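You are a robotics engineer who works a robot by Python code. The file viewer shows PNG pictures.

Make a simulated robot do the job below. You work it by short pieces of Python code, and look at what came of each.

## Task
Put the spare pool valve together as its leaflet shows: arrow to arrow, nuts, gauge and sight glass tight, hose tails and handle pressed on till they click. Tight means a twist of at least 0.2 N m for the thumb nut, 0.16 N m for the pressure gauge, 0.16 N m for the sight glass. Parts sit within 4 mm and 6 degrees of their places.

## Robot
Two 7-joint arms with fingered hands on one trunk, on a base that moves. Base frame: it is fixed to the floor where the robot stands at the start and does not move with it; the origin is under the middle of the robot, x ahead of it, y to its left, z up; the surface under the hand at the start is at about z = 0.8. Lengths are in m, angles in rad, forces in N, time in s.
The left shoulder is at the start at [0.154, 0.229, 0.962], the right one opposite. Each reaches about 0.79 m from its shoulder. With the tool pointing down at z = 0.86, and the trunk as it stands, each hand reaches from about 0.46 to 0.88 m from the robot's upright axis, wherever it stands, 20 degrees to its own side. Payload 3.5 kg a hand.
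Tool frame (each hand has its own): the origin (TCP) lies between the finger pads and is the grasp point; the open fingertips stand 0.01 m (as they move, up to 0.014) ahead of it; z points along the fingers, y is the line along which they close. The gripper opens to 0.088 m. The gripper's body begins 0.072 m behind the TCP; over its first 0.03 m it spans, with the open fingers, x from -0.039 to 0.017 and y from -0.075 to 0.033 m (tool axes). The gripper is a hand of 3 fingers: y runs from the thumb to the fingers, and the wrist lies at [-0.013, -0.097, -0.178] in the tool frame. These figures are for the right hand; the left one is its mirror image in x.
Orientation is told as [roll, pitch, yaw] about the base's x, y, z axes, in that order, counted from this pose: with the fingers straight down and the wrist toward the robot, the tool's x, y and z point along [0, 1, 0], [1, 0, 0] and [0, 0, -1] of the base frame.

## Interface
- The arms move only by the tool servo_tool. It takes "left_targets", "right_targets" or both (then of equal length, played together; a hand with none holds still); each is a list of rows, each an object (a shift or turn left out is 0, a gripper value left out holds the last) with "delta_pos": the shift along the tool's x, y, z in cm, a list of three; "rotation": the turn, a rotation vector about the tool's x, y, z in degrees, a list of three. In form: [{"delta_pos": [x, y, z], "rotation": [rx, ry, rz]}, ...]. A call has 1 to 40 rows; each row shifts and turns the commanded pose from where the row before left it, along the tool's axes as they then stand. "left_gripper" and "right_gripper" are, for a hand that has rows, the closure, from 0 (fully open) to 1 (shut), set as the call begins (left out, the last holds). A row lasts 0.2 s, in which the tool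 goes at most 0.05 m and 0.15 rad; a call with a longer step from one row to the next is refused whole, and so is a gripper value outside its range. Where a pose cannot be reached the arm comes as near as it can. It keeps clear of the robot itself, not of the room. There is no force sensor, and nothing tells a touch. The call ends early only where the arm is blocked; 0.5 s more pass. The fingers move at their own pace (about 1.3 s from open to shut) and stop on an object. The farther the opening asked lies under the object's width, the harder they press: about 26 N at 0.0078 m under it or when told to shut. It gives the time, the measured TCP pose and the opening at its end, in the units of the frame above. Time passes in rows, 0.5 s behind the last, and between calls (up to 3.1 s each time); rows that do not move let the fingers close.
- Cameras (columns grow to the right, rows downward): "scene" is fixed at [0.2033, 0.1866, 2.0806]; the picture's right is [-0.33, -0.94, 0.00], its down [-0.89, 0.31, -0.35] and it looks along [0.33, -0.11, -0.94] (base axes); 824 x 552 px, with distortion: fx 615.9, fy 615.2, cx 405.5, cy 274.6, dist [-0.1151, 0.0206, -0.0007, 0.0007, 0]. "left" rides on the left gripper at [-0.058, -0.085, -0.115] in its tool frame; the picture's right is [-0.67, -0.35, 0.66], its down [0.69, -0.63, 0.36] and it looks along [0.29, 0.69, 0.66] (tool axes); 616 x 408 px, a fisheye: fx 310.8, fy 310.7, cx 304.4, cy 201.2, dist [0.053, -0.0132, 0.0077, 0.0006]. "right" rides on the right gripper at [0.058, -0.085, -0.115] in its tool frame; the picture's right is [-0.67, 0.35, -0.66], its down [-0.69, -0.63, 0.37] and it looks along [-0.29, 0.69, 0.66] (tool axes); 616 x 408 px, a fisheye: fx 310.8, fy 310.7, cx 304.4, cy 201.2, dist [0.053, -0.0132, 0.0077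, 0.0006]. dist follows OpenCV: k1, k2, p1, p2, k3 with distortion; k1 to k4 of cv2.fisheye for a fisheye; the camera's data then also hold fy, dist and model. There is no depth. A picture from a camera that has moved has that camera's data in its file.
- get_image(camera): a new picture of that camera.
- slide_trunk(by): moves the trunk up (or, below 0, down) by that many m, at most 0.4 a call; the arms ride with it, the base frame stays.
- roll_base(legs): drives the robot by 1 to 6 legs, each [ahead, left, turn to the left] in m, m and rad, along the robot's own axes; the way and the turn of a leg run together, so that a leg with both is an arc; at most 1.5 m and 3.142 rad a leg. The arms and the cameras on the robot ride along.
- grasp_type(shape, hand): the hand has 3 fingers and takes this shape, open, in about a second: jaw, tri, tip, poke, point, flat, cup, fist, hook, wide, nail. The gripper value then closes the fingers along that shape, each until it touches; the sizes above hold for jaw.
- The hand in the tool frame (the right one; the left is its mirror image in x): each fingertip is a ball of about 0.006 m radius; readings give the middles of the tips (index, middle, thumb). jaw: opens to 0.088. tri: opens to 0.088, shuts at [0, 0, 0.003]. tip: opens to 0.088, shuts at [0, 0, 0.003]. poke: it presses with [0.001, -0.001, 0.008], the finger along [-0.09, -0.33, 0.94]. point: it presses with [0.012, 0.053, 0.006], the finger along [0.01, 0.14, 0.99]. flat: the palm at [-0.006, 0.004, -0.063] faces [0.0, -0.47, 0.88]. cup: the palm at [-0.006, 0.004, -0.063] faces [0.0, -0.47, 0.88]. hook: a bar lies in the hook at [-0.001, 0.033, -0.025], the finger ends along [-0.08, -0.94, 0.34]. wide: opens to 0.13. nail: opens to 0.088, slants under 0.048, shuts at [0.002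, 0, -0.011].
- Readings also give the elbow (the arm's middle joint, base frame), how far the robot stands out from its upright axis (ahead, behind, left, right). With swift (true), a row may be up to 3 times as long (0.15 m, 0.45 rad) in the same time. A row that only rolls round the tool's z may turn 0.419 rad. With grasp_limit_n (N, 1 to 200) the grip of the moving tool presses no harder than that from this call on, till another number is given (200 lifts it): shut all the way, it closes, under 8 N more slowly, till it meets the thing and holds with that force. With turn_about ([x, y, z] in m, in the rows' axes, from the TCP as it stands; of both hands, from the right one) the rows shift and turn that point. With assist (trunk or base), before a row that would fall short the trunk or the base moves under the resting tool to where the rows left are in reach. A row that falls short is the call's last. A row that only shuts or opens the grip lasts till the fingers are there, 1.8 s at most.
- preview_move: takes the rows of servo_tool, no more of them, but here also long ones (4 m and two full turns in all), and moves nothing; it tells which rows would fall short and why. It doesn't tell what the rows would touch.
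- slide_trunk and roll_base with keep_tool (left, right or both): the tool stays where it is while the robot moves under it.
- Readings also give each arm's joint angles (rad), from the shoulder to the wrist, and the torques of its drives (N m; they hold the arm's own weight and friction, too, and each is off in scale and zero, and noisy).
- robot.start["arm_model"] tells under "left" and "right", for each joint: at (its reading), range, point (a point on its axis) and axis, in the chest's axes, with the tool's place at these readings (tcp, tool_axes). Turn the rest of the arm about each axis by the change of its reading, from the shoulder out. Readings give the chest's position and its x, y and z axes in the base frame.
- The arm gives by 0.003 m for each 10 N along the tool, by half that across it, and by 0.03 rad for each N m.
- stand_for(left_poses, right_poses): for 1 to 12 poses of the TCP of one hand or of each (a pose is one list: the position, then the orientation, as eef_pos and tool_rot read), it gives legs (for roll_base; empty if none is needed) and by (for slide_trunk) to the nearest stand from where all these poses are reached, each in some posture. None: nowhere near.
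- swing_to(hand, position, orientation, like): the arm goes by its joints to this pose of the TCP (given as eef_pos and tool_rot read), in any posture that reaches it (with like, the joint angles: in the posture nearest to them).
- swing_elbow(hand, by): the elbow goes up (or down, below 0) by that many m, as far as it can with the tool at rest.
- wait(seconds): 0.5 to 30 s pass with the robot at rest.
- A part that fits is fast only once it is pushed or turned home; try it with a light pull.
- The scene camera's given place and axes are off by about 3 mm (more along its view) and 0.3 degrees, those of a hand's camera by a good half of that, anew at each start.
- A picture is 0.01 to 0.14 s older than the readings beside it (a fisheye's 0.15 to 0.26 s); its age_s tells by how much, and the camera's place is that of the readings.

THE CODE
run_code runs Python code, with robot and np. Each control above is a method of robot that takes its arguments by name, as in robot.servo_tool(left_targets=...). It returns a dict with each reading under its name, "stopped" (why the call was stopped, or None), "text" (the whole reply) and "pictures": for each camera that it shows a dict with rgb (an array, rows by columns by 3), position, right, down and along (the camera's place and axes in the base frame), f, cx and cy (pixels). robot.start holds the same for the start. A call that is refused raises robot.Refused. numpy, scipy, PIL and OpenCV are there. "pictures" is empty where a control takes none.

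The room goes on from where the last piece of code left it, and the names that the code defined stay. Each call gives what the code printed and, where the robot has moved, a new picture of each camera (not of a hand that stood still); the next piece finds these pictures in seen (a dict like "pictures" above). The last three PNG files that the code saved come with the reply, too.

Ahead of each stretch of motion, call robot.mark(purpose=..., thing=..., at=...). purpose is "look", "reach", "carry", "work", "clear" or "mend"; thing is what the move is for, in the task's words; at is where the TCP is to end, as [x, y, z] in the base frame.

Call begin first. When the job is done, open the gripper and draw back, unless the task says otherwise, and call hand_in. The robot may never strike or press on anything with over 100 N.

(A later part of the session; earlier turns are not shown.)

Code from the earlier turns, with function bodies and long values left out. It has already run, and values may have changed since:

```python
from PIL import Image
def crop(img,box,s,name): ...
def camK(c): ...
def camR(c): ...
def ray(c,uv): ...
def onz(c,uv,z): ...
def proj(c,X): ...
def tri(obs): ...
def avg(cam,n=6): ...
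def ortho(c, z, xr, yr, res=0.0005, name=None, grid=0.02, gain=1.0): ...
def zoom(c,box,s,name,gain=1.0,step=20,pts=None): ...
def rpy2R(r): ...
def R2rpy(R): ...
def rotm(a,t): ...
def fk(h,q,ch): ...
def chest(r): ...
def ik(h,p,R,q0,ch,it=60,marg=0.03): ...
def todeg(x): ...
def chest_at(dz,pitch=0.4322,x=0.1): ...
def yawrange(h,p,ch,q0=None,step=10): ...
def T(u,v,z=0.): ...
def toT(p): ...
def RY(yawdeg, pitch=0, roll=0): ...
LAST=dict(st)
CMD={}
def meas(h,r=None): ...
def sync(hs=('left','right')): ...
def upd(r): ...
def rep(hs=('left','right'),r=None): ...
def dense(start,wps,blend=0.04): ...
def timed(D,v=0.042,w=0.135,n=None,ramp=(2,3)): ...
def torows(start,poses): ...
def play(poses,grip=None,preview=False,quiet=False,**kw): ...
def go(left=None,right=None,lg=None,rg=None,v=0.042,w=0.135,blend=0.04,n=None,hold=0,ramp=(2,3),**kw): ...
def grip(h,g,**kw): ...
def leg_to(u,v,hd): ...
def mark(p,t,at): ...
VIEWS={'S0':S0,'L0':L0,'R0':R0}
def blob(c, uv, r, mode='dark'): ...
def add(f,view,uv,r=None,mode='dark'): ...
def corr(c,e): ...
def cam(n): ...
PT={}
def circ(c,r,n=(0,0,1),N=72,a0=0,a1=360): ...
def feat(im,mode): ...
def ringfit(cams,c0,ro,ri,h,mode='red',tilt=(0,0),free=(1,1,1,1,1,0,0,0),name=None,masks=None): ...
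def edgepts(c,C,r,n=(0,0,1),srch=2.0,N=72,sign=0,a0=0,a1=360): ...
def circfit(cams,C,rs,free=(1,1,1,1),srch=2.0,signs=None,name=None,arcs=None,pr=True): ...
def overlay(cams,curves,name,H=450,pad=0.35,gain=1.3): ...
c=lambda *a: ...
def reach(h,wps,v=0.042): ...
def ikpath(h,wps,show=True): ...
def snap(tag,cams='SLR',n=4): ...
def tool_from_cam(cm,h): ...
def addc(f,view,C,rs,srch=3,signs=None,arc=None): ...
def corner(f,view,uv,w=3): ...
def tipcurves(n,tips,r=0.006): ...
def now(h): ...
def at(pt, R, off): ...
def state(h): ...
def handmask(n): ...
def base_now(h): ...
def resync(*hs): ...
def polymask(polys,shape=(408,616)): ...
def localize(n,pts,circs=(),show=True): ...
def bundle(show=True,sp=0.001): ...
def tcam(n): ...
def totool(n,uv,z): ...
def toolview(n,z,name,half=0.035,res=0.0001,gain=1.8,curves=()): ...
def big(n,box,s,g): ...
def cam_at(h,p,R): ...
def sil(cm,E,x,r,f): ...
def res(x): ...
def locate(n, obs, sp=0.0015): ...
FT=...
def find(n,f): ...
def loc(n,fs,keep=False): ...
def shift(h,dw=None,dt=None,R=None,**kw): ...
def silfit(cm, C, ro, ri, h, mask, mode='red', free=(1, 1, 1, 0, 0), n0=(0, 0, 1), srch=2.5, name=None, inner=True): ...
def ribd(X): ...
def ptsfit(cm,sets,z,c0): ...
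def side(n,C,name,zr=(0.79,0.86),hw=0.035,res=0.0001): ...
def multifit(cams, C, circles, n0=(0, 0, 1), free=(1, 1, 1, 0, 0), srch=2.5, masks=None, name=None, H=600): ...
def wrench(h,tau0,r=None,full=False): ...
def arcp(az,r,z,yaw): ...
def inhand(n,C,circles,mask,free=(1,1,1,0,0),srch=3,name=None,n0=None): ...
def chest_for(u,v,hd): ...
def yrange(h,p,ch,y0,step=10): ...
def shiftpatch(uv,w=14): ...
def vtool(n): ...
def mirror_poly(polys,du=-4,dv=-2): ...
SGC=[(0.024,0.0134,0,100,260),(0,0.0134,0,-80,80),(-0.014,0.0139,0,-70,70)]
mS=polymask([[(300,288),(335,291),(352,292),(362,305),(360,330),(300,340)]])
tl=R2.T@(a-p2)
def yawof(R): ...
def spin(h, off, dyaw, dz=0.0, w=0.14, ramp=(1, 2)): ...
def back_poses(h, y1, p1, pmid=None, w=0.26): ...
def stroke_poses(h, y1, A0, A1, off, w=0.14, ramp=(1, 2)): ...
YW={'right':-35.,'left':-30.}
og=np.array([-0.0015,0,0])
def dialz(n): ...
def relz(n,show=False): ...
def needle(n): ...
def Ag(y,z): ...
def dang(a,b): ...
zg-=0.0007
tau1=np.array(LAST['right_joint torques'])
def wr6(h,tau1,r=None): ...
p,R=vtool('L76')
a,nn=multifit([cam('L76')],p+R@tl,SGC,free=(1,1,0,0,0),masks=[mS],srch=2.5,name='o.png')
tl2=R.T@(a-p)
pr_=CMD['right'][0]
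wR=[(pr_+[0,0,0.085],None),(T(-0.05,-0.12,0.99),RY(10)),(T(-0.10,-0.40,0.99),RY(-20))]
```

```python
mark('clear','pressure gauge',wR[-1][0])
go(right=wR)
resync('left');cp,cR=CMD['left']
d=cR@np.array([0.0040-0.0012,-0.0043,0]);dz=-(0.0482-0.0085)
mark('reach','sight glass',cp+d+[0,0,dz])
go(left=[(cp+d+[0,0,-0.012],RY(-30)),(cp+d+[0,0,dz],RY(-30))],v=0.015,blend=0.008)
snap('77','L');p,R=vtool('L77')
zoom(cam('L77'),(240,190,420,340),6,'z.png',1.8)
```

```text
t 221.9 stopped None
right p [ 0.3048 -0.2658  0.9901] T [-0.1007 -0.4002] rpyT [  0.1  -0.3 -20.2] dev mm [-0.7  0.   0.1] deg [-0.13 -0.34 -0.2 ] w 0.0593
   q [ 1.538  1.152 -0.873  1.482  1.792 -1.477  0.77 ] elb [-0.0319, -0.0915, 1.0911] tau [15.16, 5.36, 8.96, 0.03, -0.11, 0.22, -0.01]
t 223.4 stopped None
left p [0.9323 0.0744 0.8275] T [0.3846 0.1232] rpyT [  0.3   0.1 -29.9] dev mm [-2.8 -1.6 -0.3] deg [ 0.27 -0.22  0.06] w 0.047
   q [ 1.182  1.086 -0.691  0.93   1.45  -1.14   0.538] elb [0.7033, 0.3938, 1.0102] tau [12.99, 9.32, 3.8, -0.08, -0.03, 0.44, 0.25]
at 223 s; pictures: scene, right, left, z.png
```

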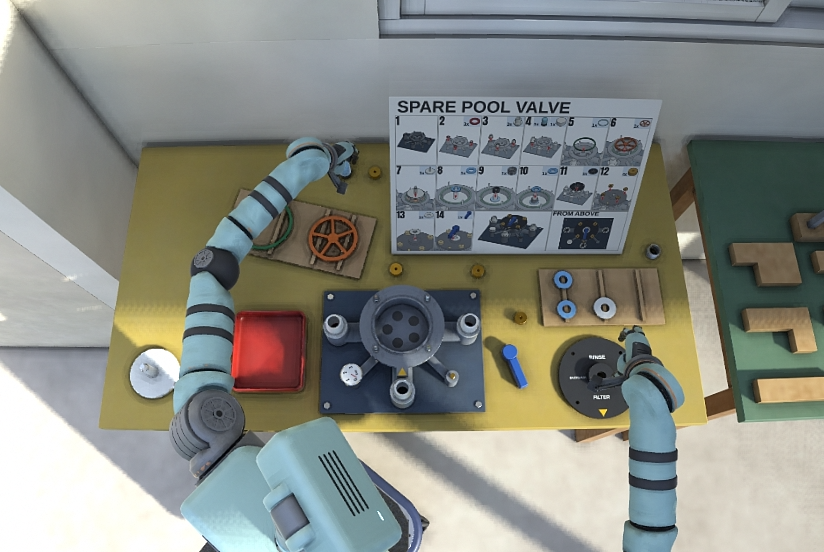

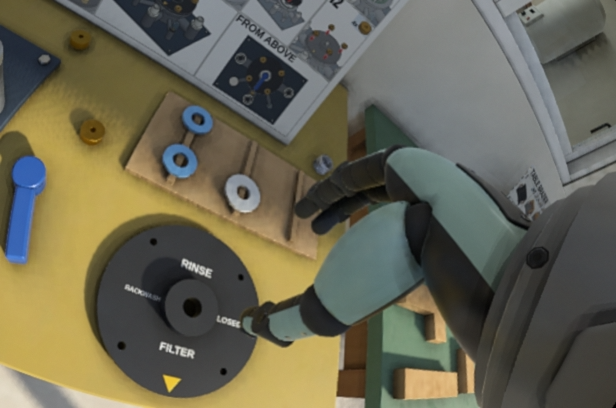

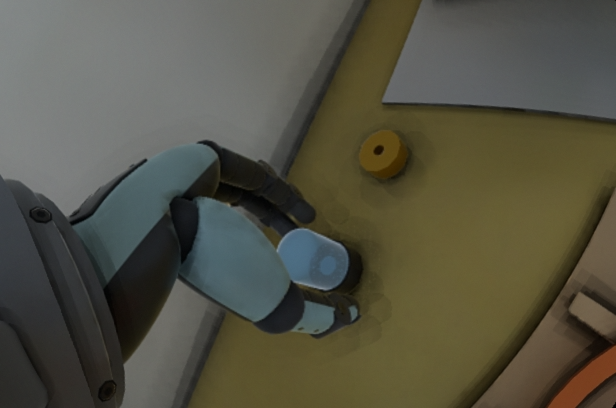

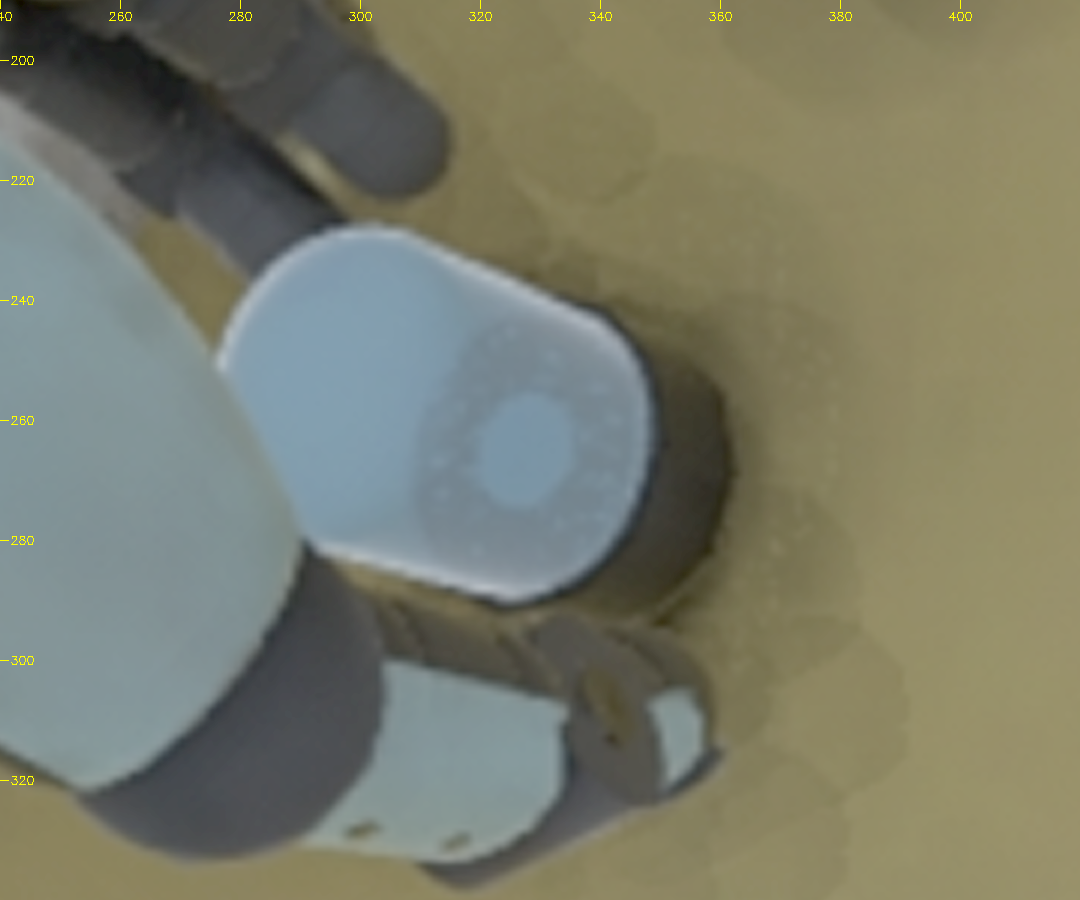

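```python
mS2=polymask([[(0,150),(240,195),(277,248),(293,280),(300,293),(345,293),(362,300),(362,408),(0,408)]])
SG2=[(0.025,0.0134,0,150,260),(0,0.0134,0,-85,85),(-0.014,0.0139,0,-70,70)]
a,nn=inhand('L77',[0.003,0.0,0.009],SG2,mS2,free=(1,1,1,0,0),srch=3,name='o.png');print(vtool('L77')[0])
a,nn=inhand('L77',[a[0],a[1],vtool('L77')[0][2]-0.8148],SG2,mS2,free=(1,1,0,0,0),srch=3)
```

```text
fit [0.9357 0.0774 0.8149] [-0.006 -0.003  1.   ] med 0.37 65
  in hand [0.0026 0.0004 0.0091] [-0. -0. -1.]
[0.9334 0.076  0.824 ]
fit [0.9358 0.0774 0.8148] [-0.006 -0.003  1.   ] med 0.29 64
  in hand [0.0026 0.0005 0.0092] [-0. -0. -1.]
at 223 s; pictures: o.png
```

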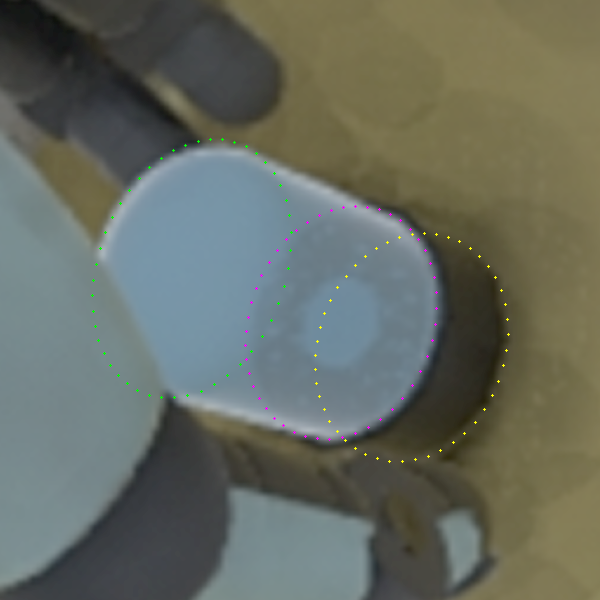

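```python
grip('left',1,grasp_limit_n=10)
snap('78','L')
a,nn=inhand('L78',a,SG2,mS2,free=(1,1,0,0,0),srch=3,name='o.png');offS=a+[0,0,0.0138]
resync('left');cp,cR=CMD['left']
ps_=at(PT['sgstud']+[0,0,0.010+0.002],RY(20),offS)
wL=[(cp+[-0.005,0.005,0.13],None),(T(0.08,0.11,0.98),RY(-10)),(ps_+[0,0,0.075],RY(20)),(ps_,RY(20))]
reach('left',wL);ikpath('left',wL)
print(yrange('left',ps_-[0,0,0.02],chest(LAST),-30))
```

```text
t 225.3 stopped None
left p [0.9322 0.0743 0.8278] T [0.3845 0.1231] rpyT [  0.3   0.1 -29.9] dev mm [-2.9 -1.7  0. ] deg [ 0.27 -0.22  0.06] w 0.0203
   q [ 1.182  1.086 -0.691  0.93   1.452 -1.14   0.538] elb [0.7033, 0.3938, 1.0102] tau [12.63, 9.28, 3.92, 0.17, -0.11, 0.5, 0.21]
tips [[-0.0053, 0.0131, 0.0033], [0.0103, 0.0161, 0.0032], [-0.0017, -0.0185, 0.0017]]
fit [0.9345 0.0778 0.815 ] [-0.006 -0.002  1.   ] med 0.23 24
  in hand [ 0.002  -0.0007  0.0092] [-0. -0. -1.]
every row is in reach
[0.378 0.127 0.957] e 0.0001 [ 1.38  1.17 -0.67  0.96  1.58 -1.44  0.62] elb [0.07 0.35 1.06]
[0.08 0.11 0.98] e 0.0000 [ 1.52  1.47 -0.91  2.3   1.97 -2.17  2.4 ] elb [0.06 0.42 1.12]
[-0.104 -0.104  0.976] e 0.0000 [ 2.65  0.34 -2.05  1.6   2.61 -1.75  2.97] elb [-0.13  0.12  1.29]
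[-0.104 -0.104  0.901] e 0.0001 [ 2.59  0.22 -2.16  1.63  2.51 -1.52  2.97] elb [-0.14  0.09  1.26]
((-200, 30), 2.0)
at 225 s; pictures: scene, left, o.png
```

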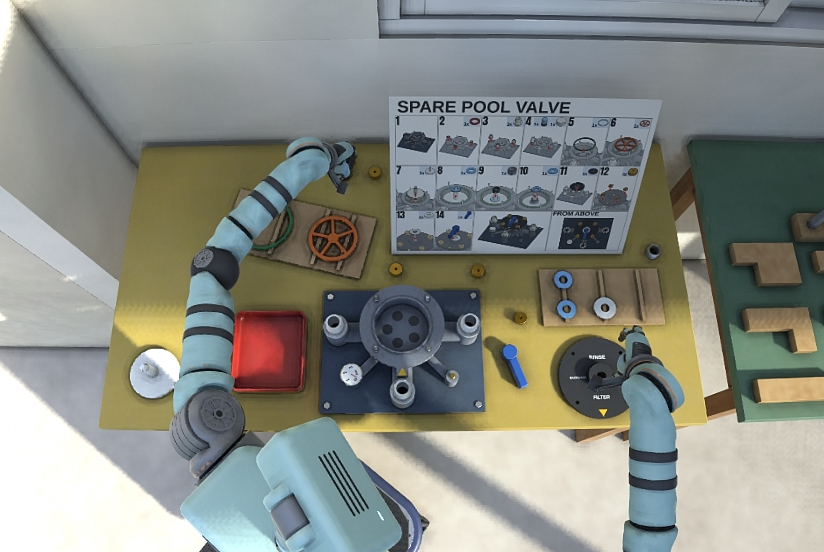

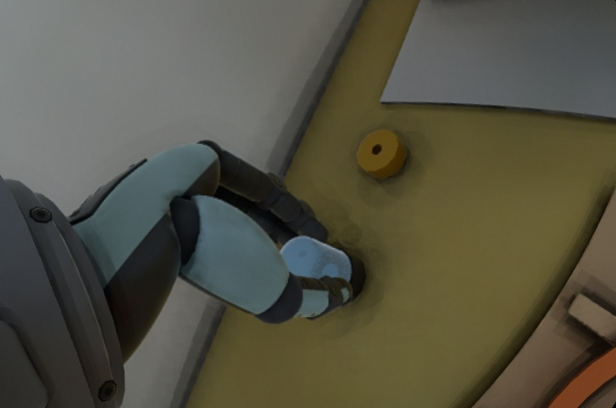

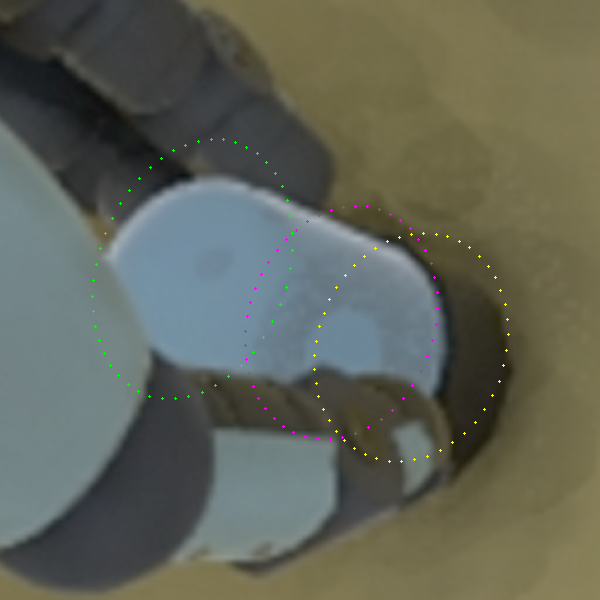

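```python
mS3=polymask([[(0,150),(240,195),(279,248),(290,274),(335,275),(352,282),(356,300),(356,408),(0,408)]])
a,nn=inhand('L78',[0.0045,-0.003,0.0092],SG2,mS3,free=(1,1,0,0,0),srch=4,name='o.png')
a2,nn=inhand('L78',a,SG2,mS3,free=(1,1,0,1,1),srch=2,name='o2.png')
offS=a+[0,0,0.0138]
ps_=at(PT['sgstud']+[0,0,0.012],RY(0),offS)
wL=[(cp+[-0.005,0.005,0.13],None),(T(0.12,0.10,0.98),RY(-30)),(ps_+[0,0,0.075],RY(-10)),(ps_,RY(0))]
reach('left',wL)
ikpath('left',wL+[(ps_-[0,0,0.02],RY(y_)) for y_ in range(-30,-200,-30)])
reach('left',wL+[(ps_-[0,0,0.02],RY(y_)) for y_ in range(-30,-200,-40)])
```

```text
fit [0.9334 0.0815 0.815 ] [-0.006 -0.002  1.   ] med 0.37 42
  in hand [ 0.0036 -0.0042  0.0092] [-0. -0. -1.]
fit [0.9334 0.0816 0.815 ] [-0.028 -0.016  0.999] med 0.28 41
  in hand [ 0.0037 -0.0043  0.0092] [-0.026 -0.004 -1.   ]
every row is in reach
[0.378 0.127 0.957] e 0.0001 [ 1.38  1.17 -0.67  0.96  1.58 -1.44  0.62] elb [0.07 0.35 1.06]
[0.12 0.1  0.98] e 0.0000 [ 1.3   1.52 -0.72  2.16  1.77 -1.77  1.7 ] elb [0.05 0.44 1.1 ]
[-0.101 -0.106  0.976] e 0.0000 [ 2.17  0.58 -1.46  1.84  2.2  -2.21  2.97] elb [-0.01  0.14  1.2 ]
[-0.101 -0.106  0.901] e 0.0000 [ 2.36  0.42 -1.88  1.79  2.13 -1.72  2.97] elb [-0.06  0.11  1.23]
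[-0.101 -0.106  0.881] e 0.0001 [ 2.19  0.58 -1.78  1.99  1.68 -1.6   2.6 ] elb [-0.01  0.14  1.19]
[-0.101 -0.106  0.881] e 0.0002 [ 2.03  0.76 -1.67  2.09  1.38 -1.33  2.  ] elb [0.03 0.19 1.16]
[-0.101 -0.106  0.881] e 0.0000 [ 1.92  0.88 -1.6   2.05  1.4  -0.93  1.18] elb [0.05 0.23 1.14]
[-0.101 -0.106  0.881] e 0.0000 [ 1.84  0.89 -1.53  1.88  1.94 -0.81  0.13] elb [0.06 0.23 1.12]
[-0.101 -0.106  0.881] e 0.0000 [ 1.72  0.78 -1.36  1.64  2.42 -1.19 -0.54] elb [0.06 0.21 1.08]
[-0.101 -0.106  0.881] e 0.0001 [ 1.73  0.62 -1.31  1.38  2.72 -1.66 -0.91] elb [0.03 0.17 1.07]
every row is in reach
at 225 s; pictures: scene, o.png, o2.png
```

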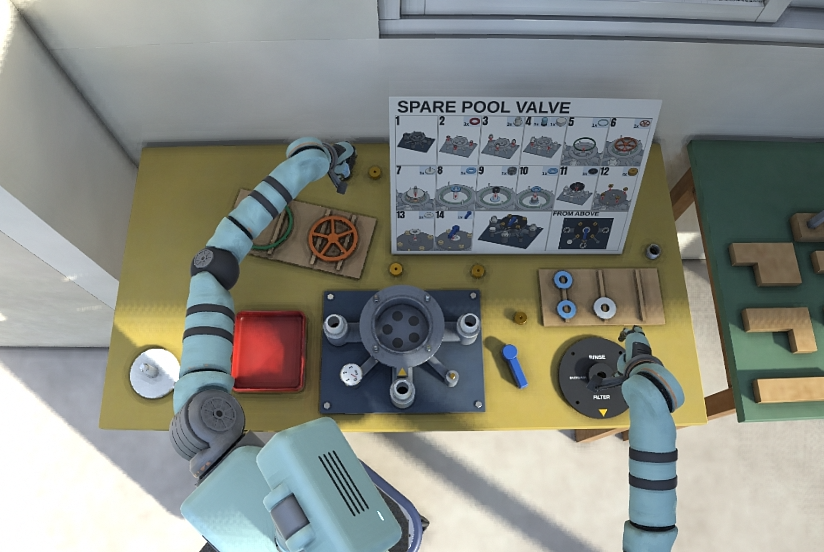

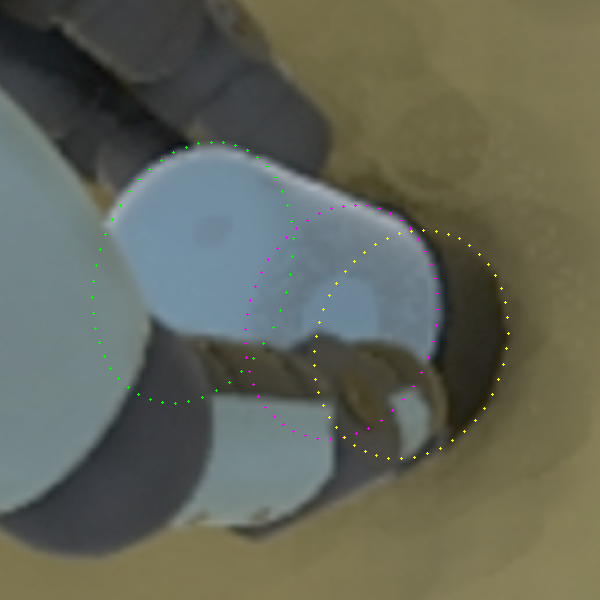

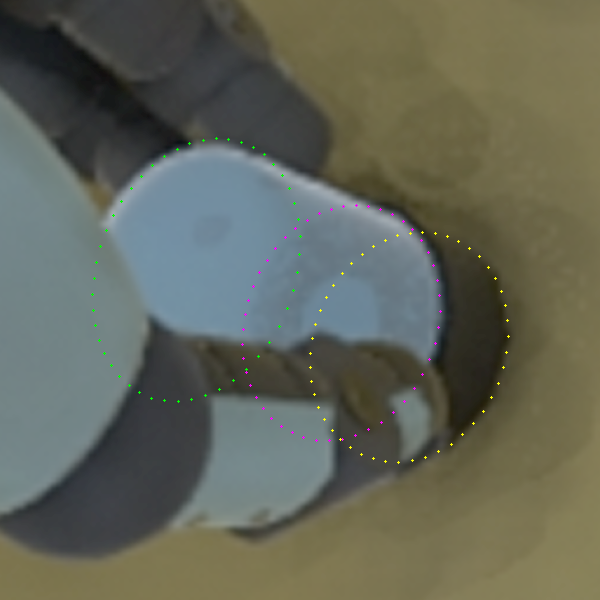

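```python
ps_=at(PT['sgstud']+[0,0,0.014],RY(-20),offS)
wL=[(cp+[-0.005,0.005,0.13],None),(T(0.12,0.10,0.98),RY(-35)),(ps_+[0,0,0.075],RY(-25)),(ps_,RY(-20))]
mark('carry','sight glass',ps_)
go(left=wL,ramp=(2,5));YW['left']=-20.
upd(robot.wait(seconds=0.5))
snap('79','SL');cm=cam('L79')
pts=np.vstack([circ(PT[k_],0.0117,np.array([0,0,1.]),24) for k_ in('tailF','tailR','tailL')]+[circ(PT['sbase'],0.012,np.array([0,0,1.]),24),PT['sgstud'],PT['arrow'],PT['boltFR']])
zoom(cm,(0,0,616,408),2,'z.png',1.5,step=50,pts=proj(cm,pts))
```

```text
t 230.9 stopped None
left p [0.4    0.0141 0.9037] T [-0.1003 -0.1046] rpyT [  0.    0.4 -20.1] dev mm [3.1 1.5 0.7] deg [ 0.25  0.31 -0.09] w 0.0176
   q [ 1.937  0.579 -1.405  1.969  1.93  -2.197  2.889] elb [0.5903, 0.2102, 1.1255] tau [12.87, 4.03, 5.08, -2.41, -0.27, -0.12, 0.24]
at 231 s; pictures: scene, left, z.png
```

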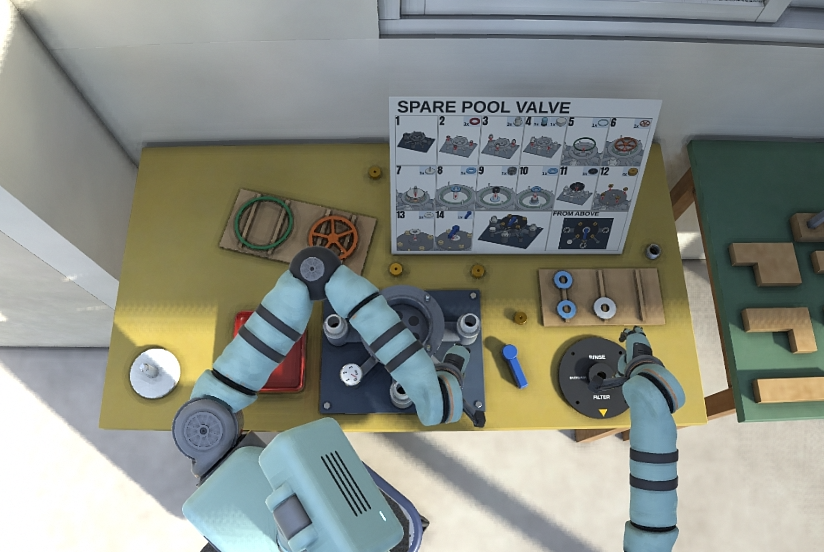

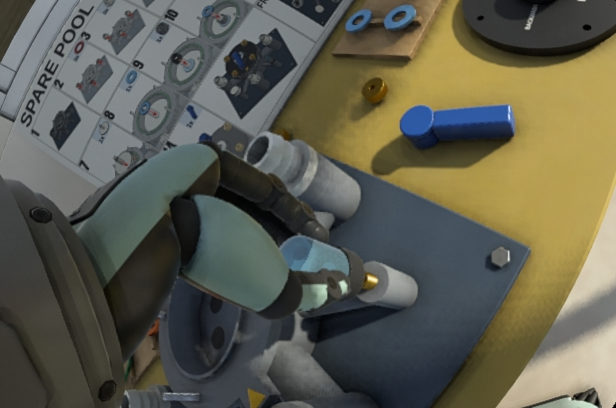

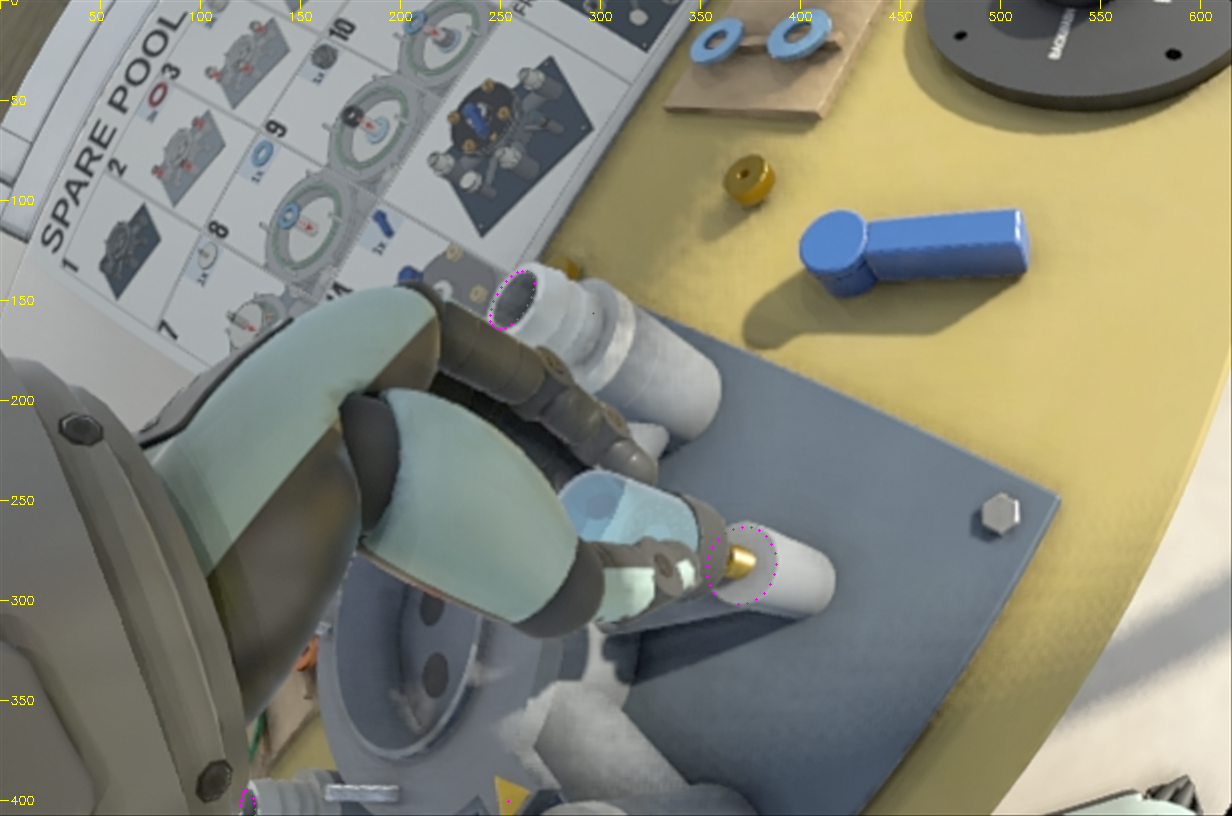

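```python
print(LAST['left_fingertips'])
FT['sbase']=('circ',[0.012],[0]);FT['gbase']=('circ',[0.012],[0])
p,R=loc('L79',['tailR','nutC','lidFL','lidNL','sbase','blue2'])
mS4=polymask([[(0,150),(240,195),(279,248),(290,269),(335,269),(349,275),(352,300),(352,408),(0,408)]])
a,nn=inhand('L79',[0.0036,-0.0042,0.0092],SG2,mS4,free=(1,1,0,0,0),srch=3,name='o.png')
a2,nn=inhand('L79',a,SG2,mS4,free=(1,1,0,1,1),srch=2,name='o2.png')
print('bottom-stud',(p+R@(a+[0,0,0.0138])-PT['sgstud'])*1e3)
Image.fromarray(np.hstack([big('L78',(270,215,400,325),6,1.9),big('L79',(270,215,400,325),6,1.2)])).save('z.png')
```

```text
[[-0.0052, 0.0123, 0.0032], [0.0099, 0.0145, 0.0044], [-0.001, -0.0173, 0.003]]
L79 corr [-0.6  0.  -1.4] [ 0.   -0.01  0.06] {'tailR': 0.4, 'nutC': 0.2, 'lidFL': 0.4, 'lidNL': 0.2, 'sbase': 0.4, 'blue2': 0.2}
  tool [0.3996 0.0146 0.9027] [-0.1008 -0.1042]
fit [0.3996 0.0201 0.8936] [ 0.004 -0.006  1.   ] med 0.29 32
  in hand [ 0.0043 -0.0034  0.0092] [-0. -0. -1.]
fit [0.3996 0.02   0.8936] [ 0.056 -0.051  0.997] med 0.21 33
  in hand [ 0.0042 -0.0033  0.0092] [-0.002  0.069 -0.998]
bottom-stud [ 3.6935  2.1192 13.7535]
at 231 s; pictures: o.png, o2.png, z.png
```

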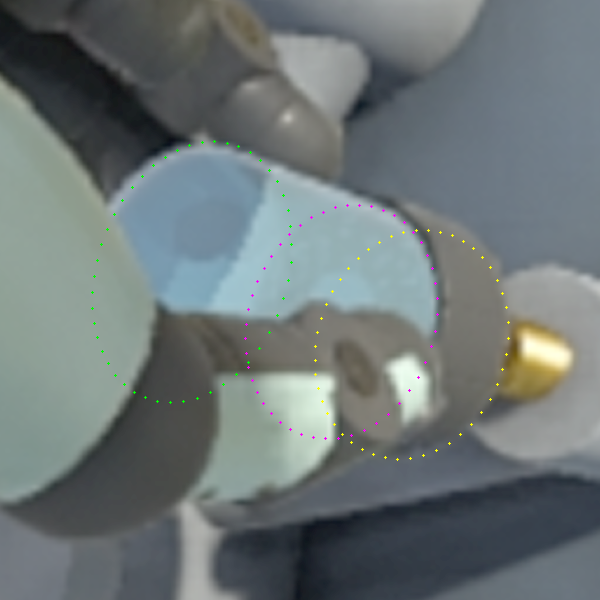

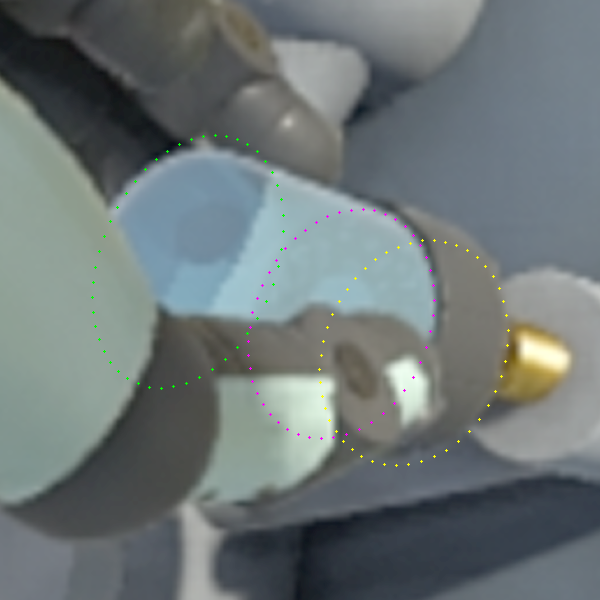

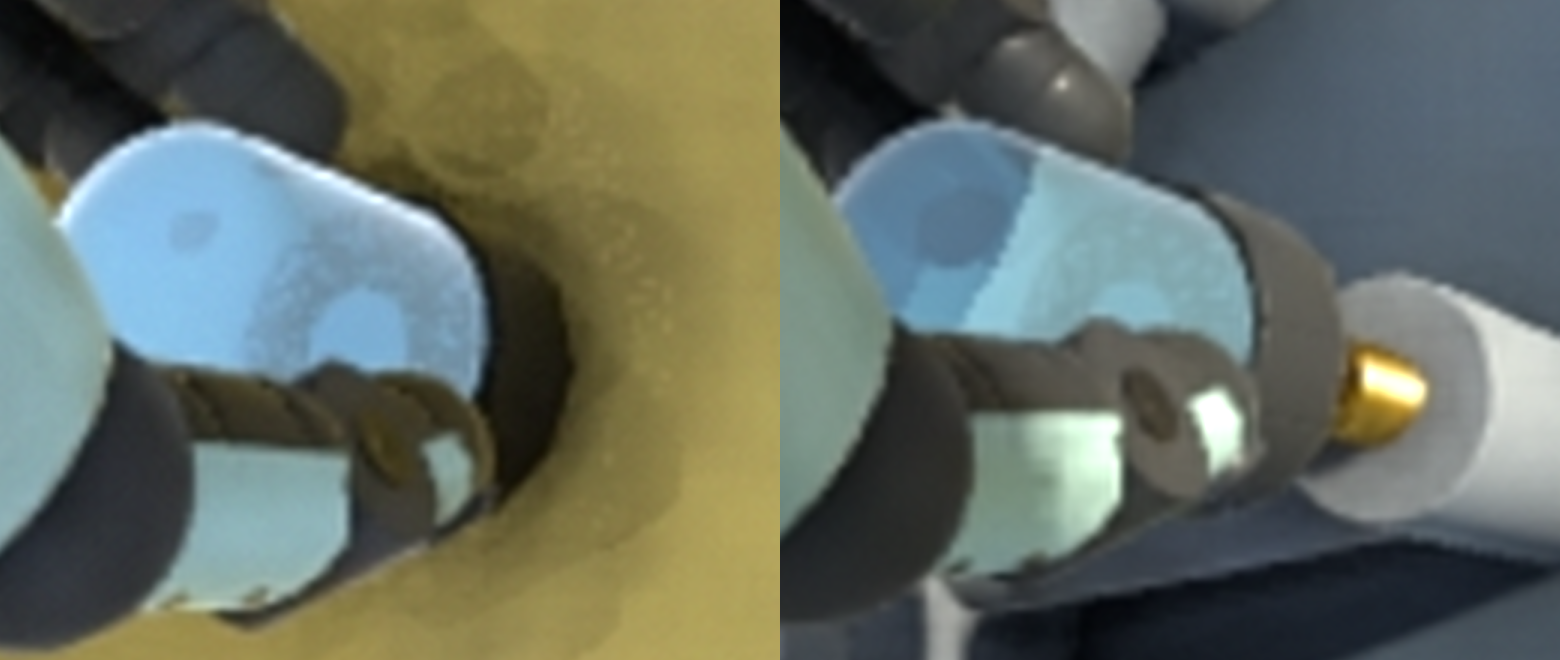

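```python
aS=a.copy();offS=aS+[0,0,0.0138]
mark('carry','sight glass',PT['sgstud']+[0,0,0.025])
resync('left');cp,cR=CMD['left']
go(left=[(cp+[-0.0037,-0.0021,-0.005],RY(-20)),(cp+[-0.0037,-0.0021,-0.0115],RY(-20))],v=0.005,blend=0.003,ramp=(1,3))
snap('80','L');p,R=loc('L80',['tailR','nutC','lidFL','lidNL','sbase','blue2'])
a,nn=inhand('L80',aS,SG2,mS4,free=(1,1,0,0,0),srch=3,name='o.png')
print('bottom-stud',(p+R@(a+[0,0,0.0138])-PT['sgstud'])*1e3)
```

```text
t 232.9 stopped None
left p [0.3955 0.0106 0.8959] T [-0.1034 -0.1093] rpyT [ -0.4  -0.1 -20. ] dev mm [-0.3 -1.   3.5] deg [-0.38  0.16  0.02] w 0.0173
   q [ 1.923  0.553 -1.421  1.957  1.894 -2.19   2.899] elb [0.5855, 0.2083, 1.1196] tau [12.19, 4.78, 4.94, -1.76, -0.39, -0.11, 0.27]
L80 corr [-0.5 -0.9 -2.1] [-0.01 -0.03  0.16] {'tailR': 0.3, 'nutC': 0.3, 'lidFL': 0.5, 'lidNL': 0.2, 'sbase': 0.1, 'blue2': 0.2}
  tool [0.3961 0.0114 0.8934] [-0.1031 -0.1084]
fit [0.3964 0.0165 0.8842] [-0.002  0.004  1.   ] med 0.18 36
  in hand [ 0.0042 -0.003   0.0092] [-0. -0. -1.]
bottom-stud [ 0.572  -1.6397  4.3957]
at 233 s; pictures: scene, left, o.png
```

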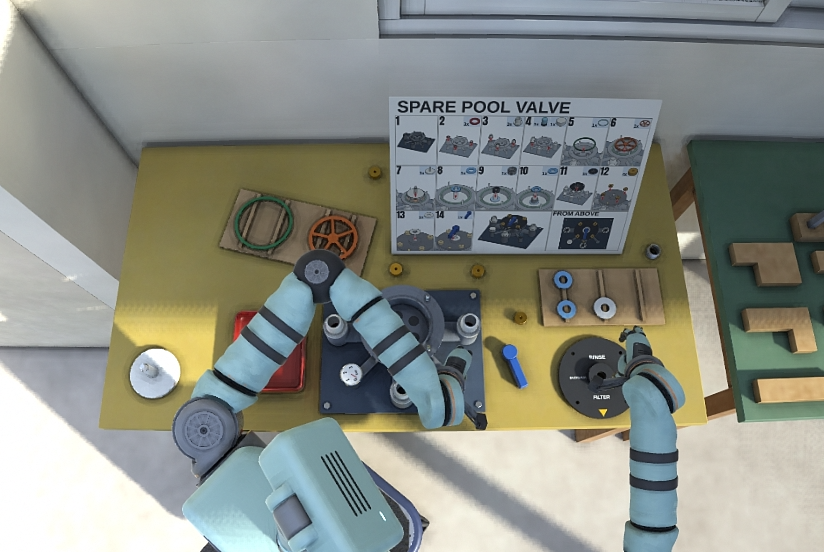

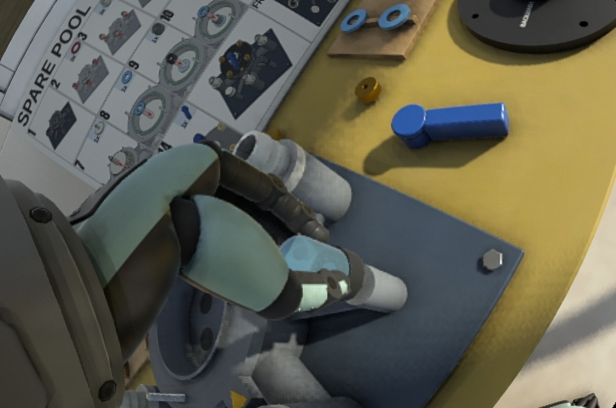

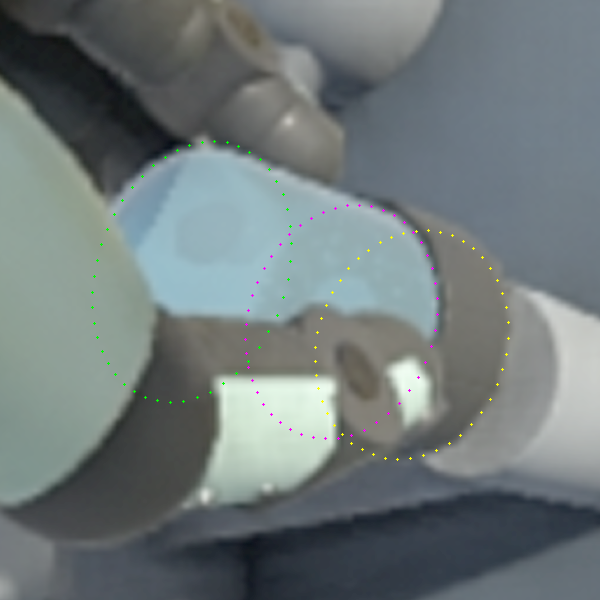

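```python
aS=a.copy();offS=aS+[0,0,0.0138]
mark('work','sight glass',PT['sgstud']+[0,0,0.016])
tauS=np.array(LAST['left_joint torques']);cp,cR=CMD['left']
go(left=[(cp+[-0.0005,0.0014,-0.002],None),(cp+[-0.0005,0.0014,-0.011],None)],v=0.004,blend=0.001,ramp=(1,2))
print(wrench('left',tauS))
snap('81','L');p,R=loc('L81',['tailR','nutC','lidFL','lidNL','blue2'])
a,nn=inhand('L81',aS,SG2,mS4,free=(1,1,0,0,0),srch=3,name='o.png')
print('bottom-stud',(p+R@(a+[0,0,0.0138])-PT['sgstud'])*1e3)
```

```text
t 234.1 stopped None
left p [0.3936 0.012  0.8857] T [-0.1057 -0.1086] rpyT [ -0.4  -0.1 -20. ] dev mm [-1.7 -1.   4.3] deg [-0.38  0.16  0.02] w 0.019
   q [ 1.904  0.548 -1.435  1.962  1.866 -2.182  2.908] elb [0.5866, 0.2053, 1.1112] tau [9.04, 4.98, 2.06, -2.05, 0.31, 0.03, 0.07]
[ 3.33  0.78 -7.82  0.02 -0.01 -0.03]
L81 corr [-0.6 -0.1 -1.7] [-0.05 -0.01  0.24] {'tailR': 0.5, 'nutC': 0.1, 'lidFL': 0.6, 'lidNL': 0.1, 'blue2': 0.1}
  tool [0.3948 0.0125 0.8829] [-0.1047 -0.1078]
fit [0.3952 0.0182 0.8736] [-0.002  0.005  1.   ] med 0.34 33
  in hand [ 0.0048 -0.0033  0.0092] [-0. -0. -1.]
bottom-stud [-0.5757  0.1076 -6.1602]
at 234 s; pictures: scene, left, o.png
```

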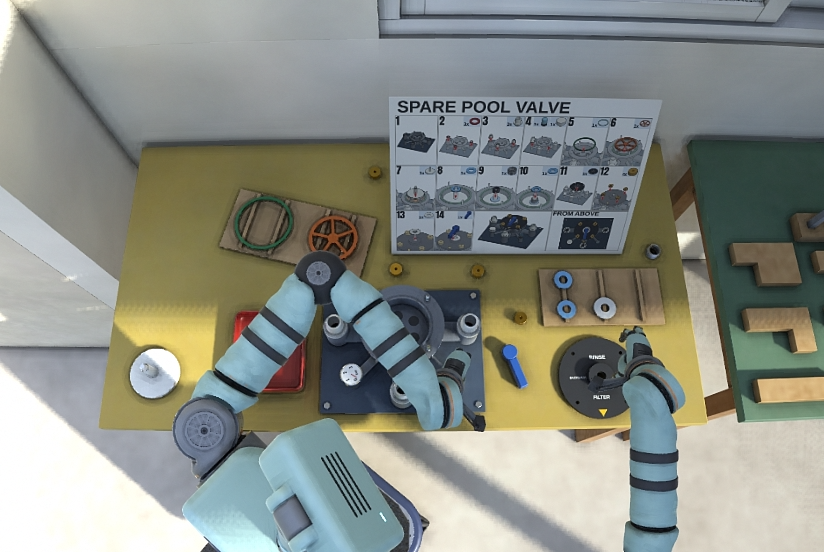

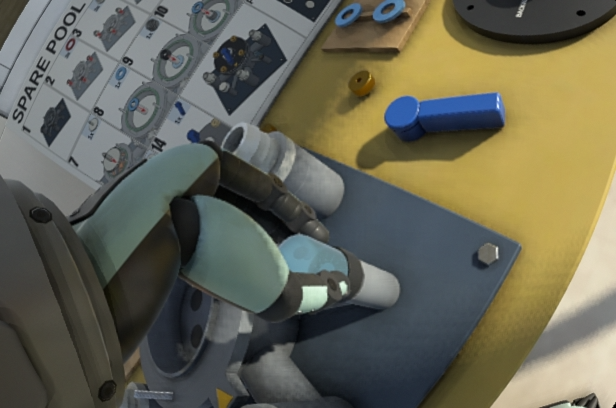

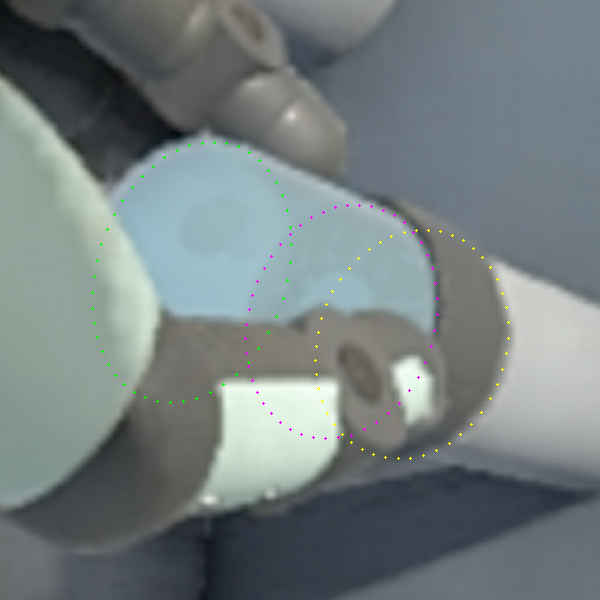

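```python
aS=a.copy();offS=aS+[0,0,0.0138]
cp,cR=CMD['left'];A0=cp+cR@offS;print(A0,PT['sgstud'])
mark('work','sight glass',PT['sgstud']+[0,0,0.015])
play({'left':stroke_poses('left',-190,A0,A0+[0.0003,0,0],offS)})
tau1=np.array(LAST['left_joint torques']);print(LAST['left_fingertips'])
snap('82','L')
zoom(cam('L82'),(0,0,616,408),2,'z.png',1.3,step=50)
```

```text
[0.3957 0.0188 0.8584] [0.3959 0.0181 0.866 ]
t 239.2 stopped None
left p [0.398  0.0243 0.8844] T [-0.1054 -0.0955] rpyT [  0.5   0.1 170.3] dev mm [ 2.6 -0.3  3. ] deg [-0.46  0.12  0.3 ] w 0.0188
   q [ 1.545  0.524 -0.974  1.412  2.667 -2.061 -0.693] elb [0.607, 0.2229, 1.0198] tau [13.73, 1.42, 4.34, 0.94, 0.91, 0.93, 0.15]
[[-0.005, 0.0105, 0.0019], [0.0081, 0.014, 0.0033], [-0.0017, -0.018, 0.0023]]
at 239 s; pictures: scene, left, z.png
```

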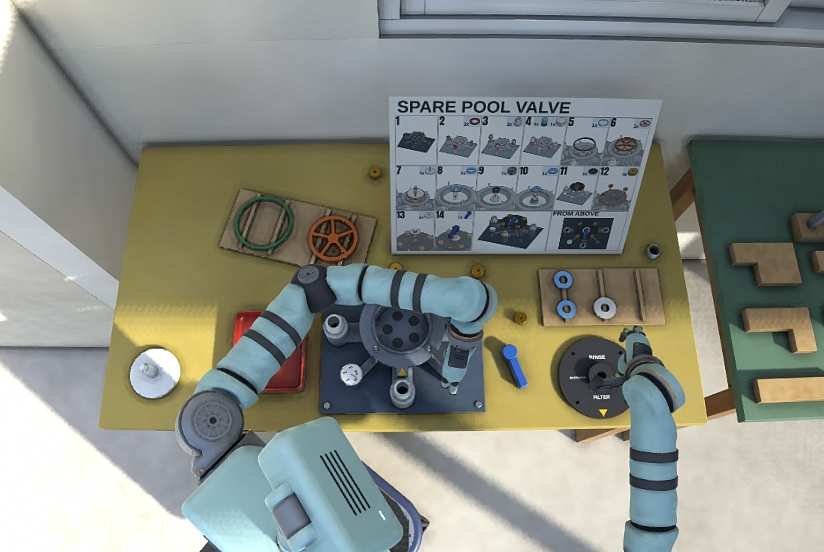

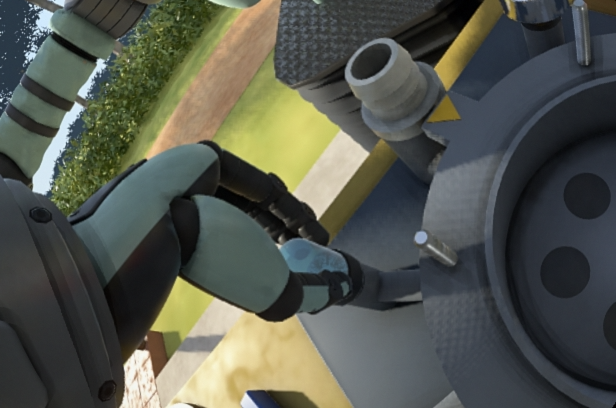

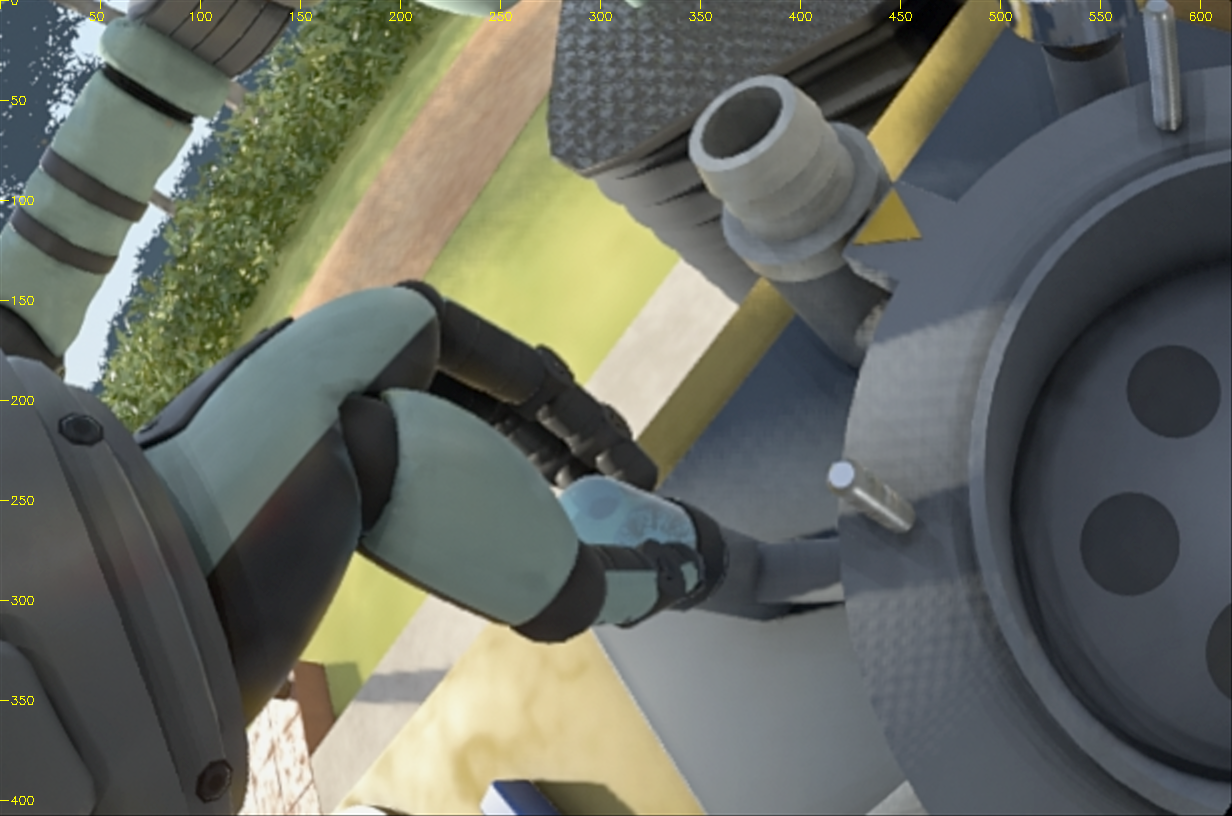

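```python
grip('left',0.5);wr6('left',tau1)
snap('83','L');p,R=loc('L83',['tailF','arrow','h1','h2'] if 0 else ['tailF','arrow','h0','h1'])
print('stud in tool',R.T@(PT['sgstud']-p),'true-CMD',(p-CMD['left'][0])*1e3)
mS5=polymask([[(0,150),(240,195),(277,248),(293,280),(300,291),(345,291),(362,298),(362,408),(0,408)]])
def sgz(n,z0=0.8735):
    cm=cam(n);a,_=multifit([cm],np.r_[PT['sgstud'][:2],z0],SG2,free=(1,1,0,0,0),masks=[mS5],srch=3,name='o.png');uvd=proj(cm,a)
    zs=np.linspace(0.86,0.885,251);d=[np.linalg.norm(proj(cm,np.r_[PT['sgstud'][:2],z])-uvd) for z in zs];print(n,'gap mm',round((zs[np.argmin(d)]-0.0138-0.855)*1e3,1),'side px',round(min(d),1))
sgz('L83')
```

```text
t 240.5 stopped None
left p [0.396  0.0244 0.8844] T [-0.1074 -0.0961] rpyT [  0.4   0.1 169.9] dev mm [ 0.6 -0.2  3. ] deg [-0.38  0.14 -0.1 ] w 0.0428
   q [ 1.546  0.52  -0.977  1.408  2.67  -2.065 -0.696] elb [0.6079, 0.2249, 1.017] tau [14.14, 3.97, 5.23, 0.18, 0.3, 0.34, 0.26]
tips [[-0.0053, 0.0273, 0.0031], [0.0091, 0.0274, 0.0034], [-0.0007, -0.0287, 0.0018]]
wrench [-5.02  0.35 -2.25  0.04  0.03 -0.11] sd [0.77 1.09 1.03 0.14 0.12 0.09]
L83 corr [-2.  -1.7  0.7] [ 0.05 -0.04 -0.03] {'tailF': 0.3, 'arrow': 0.3, 'h0': 0.2, 'h1': 0.3}
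  tool [0.3929 0.0253 0.8812] [-0.1106 -0.0962]
stud in tool [ 0.0048 -0.0061  0.0152] true-CMD [-2.5426  0.7596 -0.1965]
fit [0.3967 0.0182 0.8735] [0. 0. 1.] med 0.34 38
L83 gap mm 3.7 side px 0.0
at 241 s; pictures: scene, left, o.png
```

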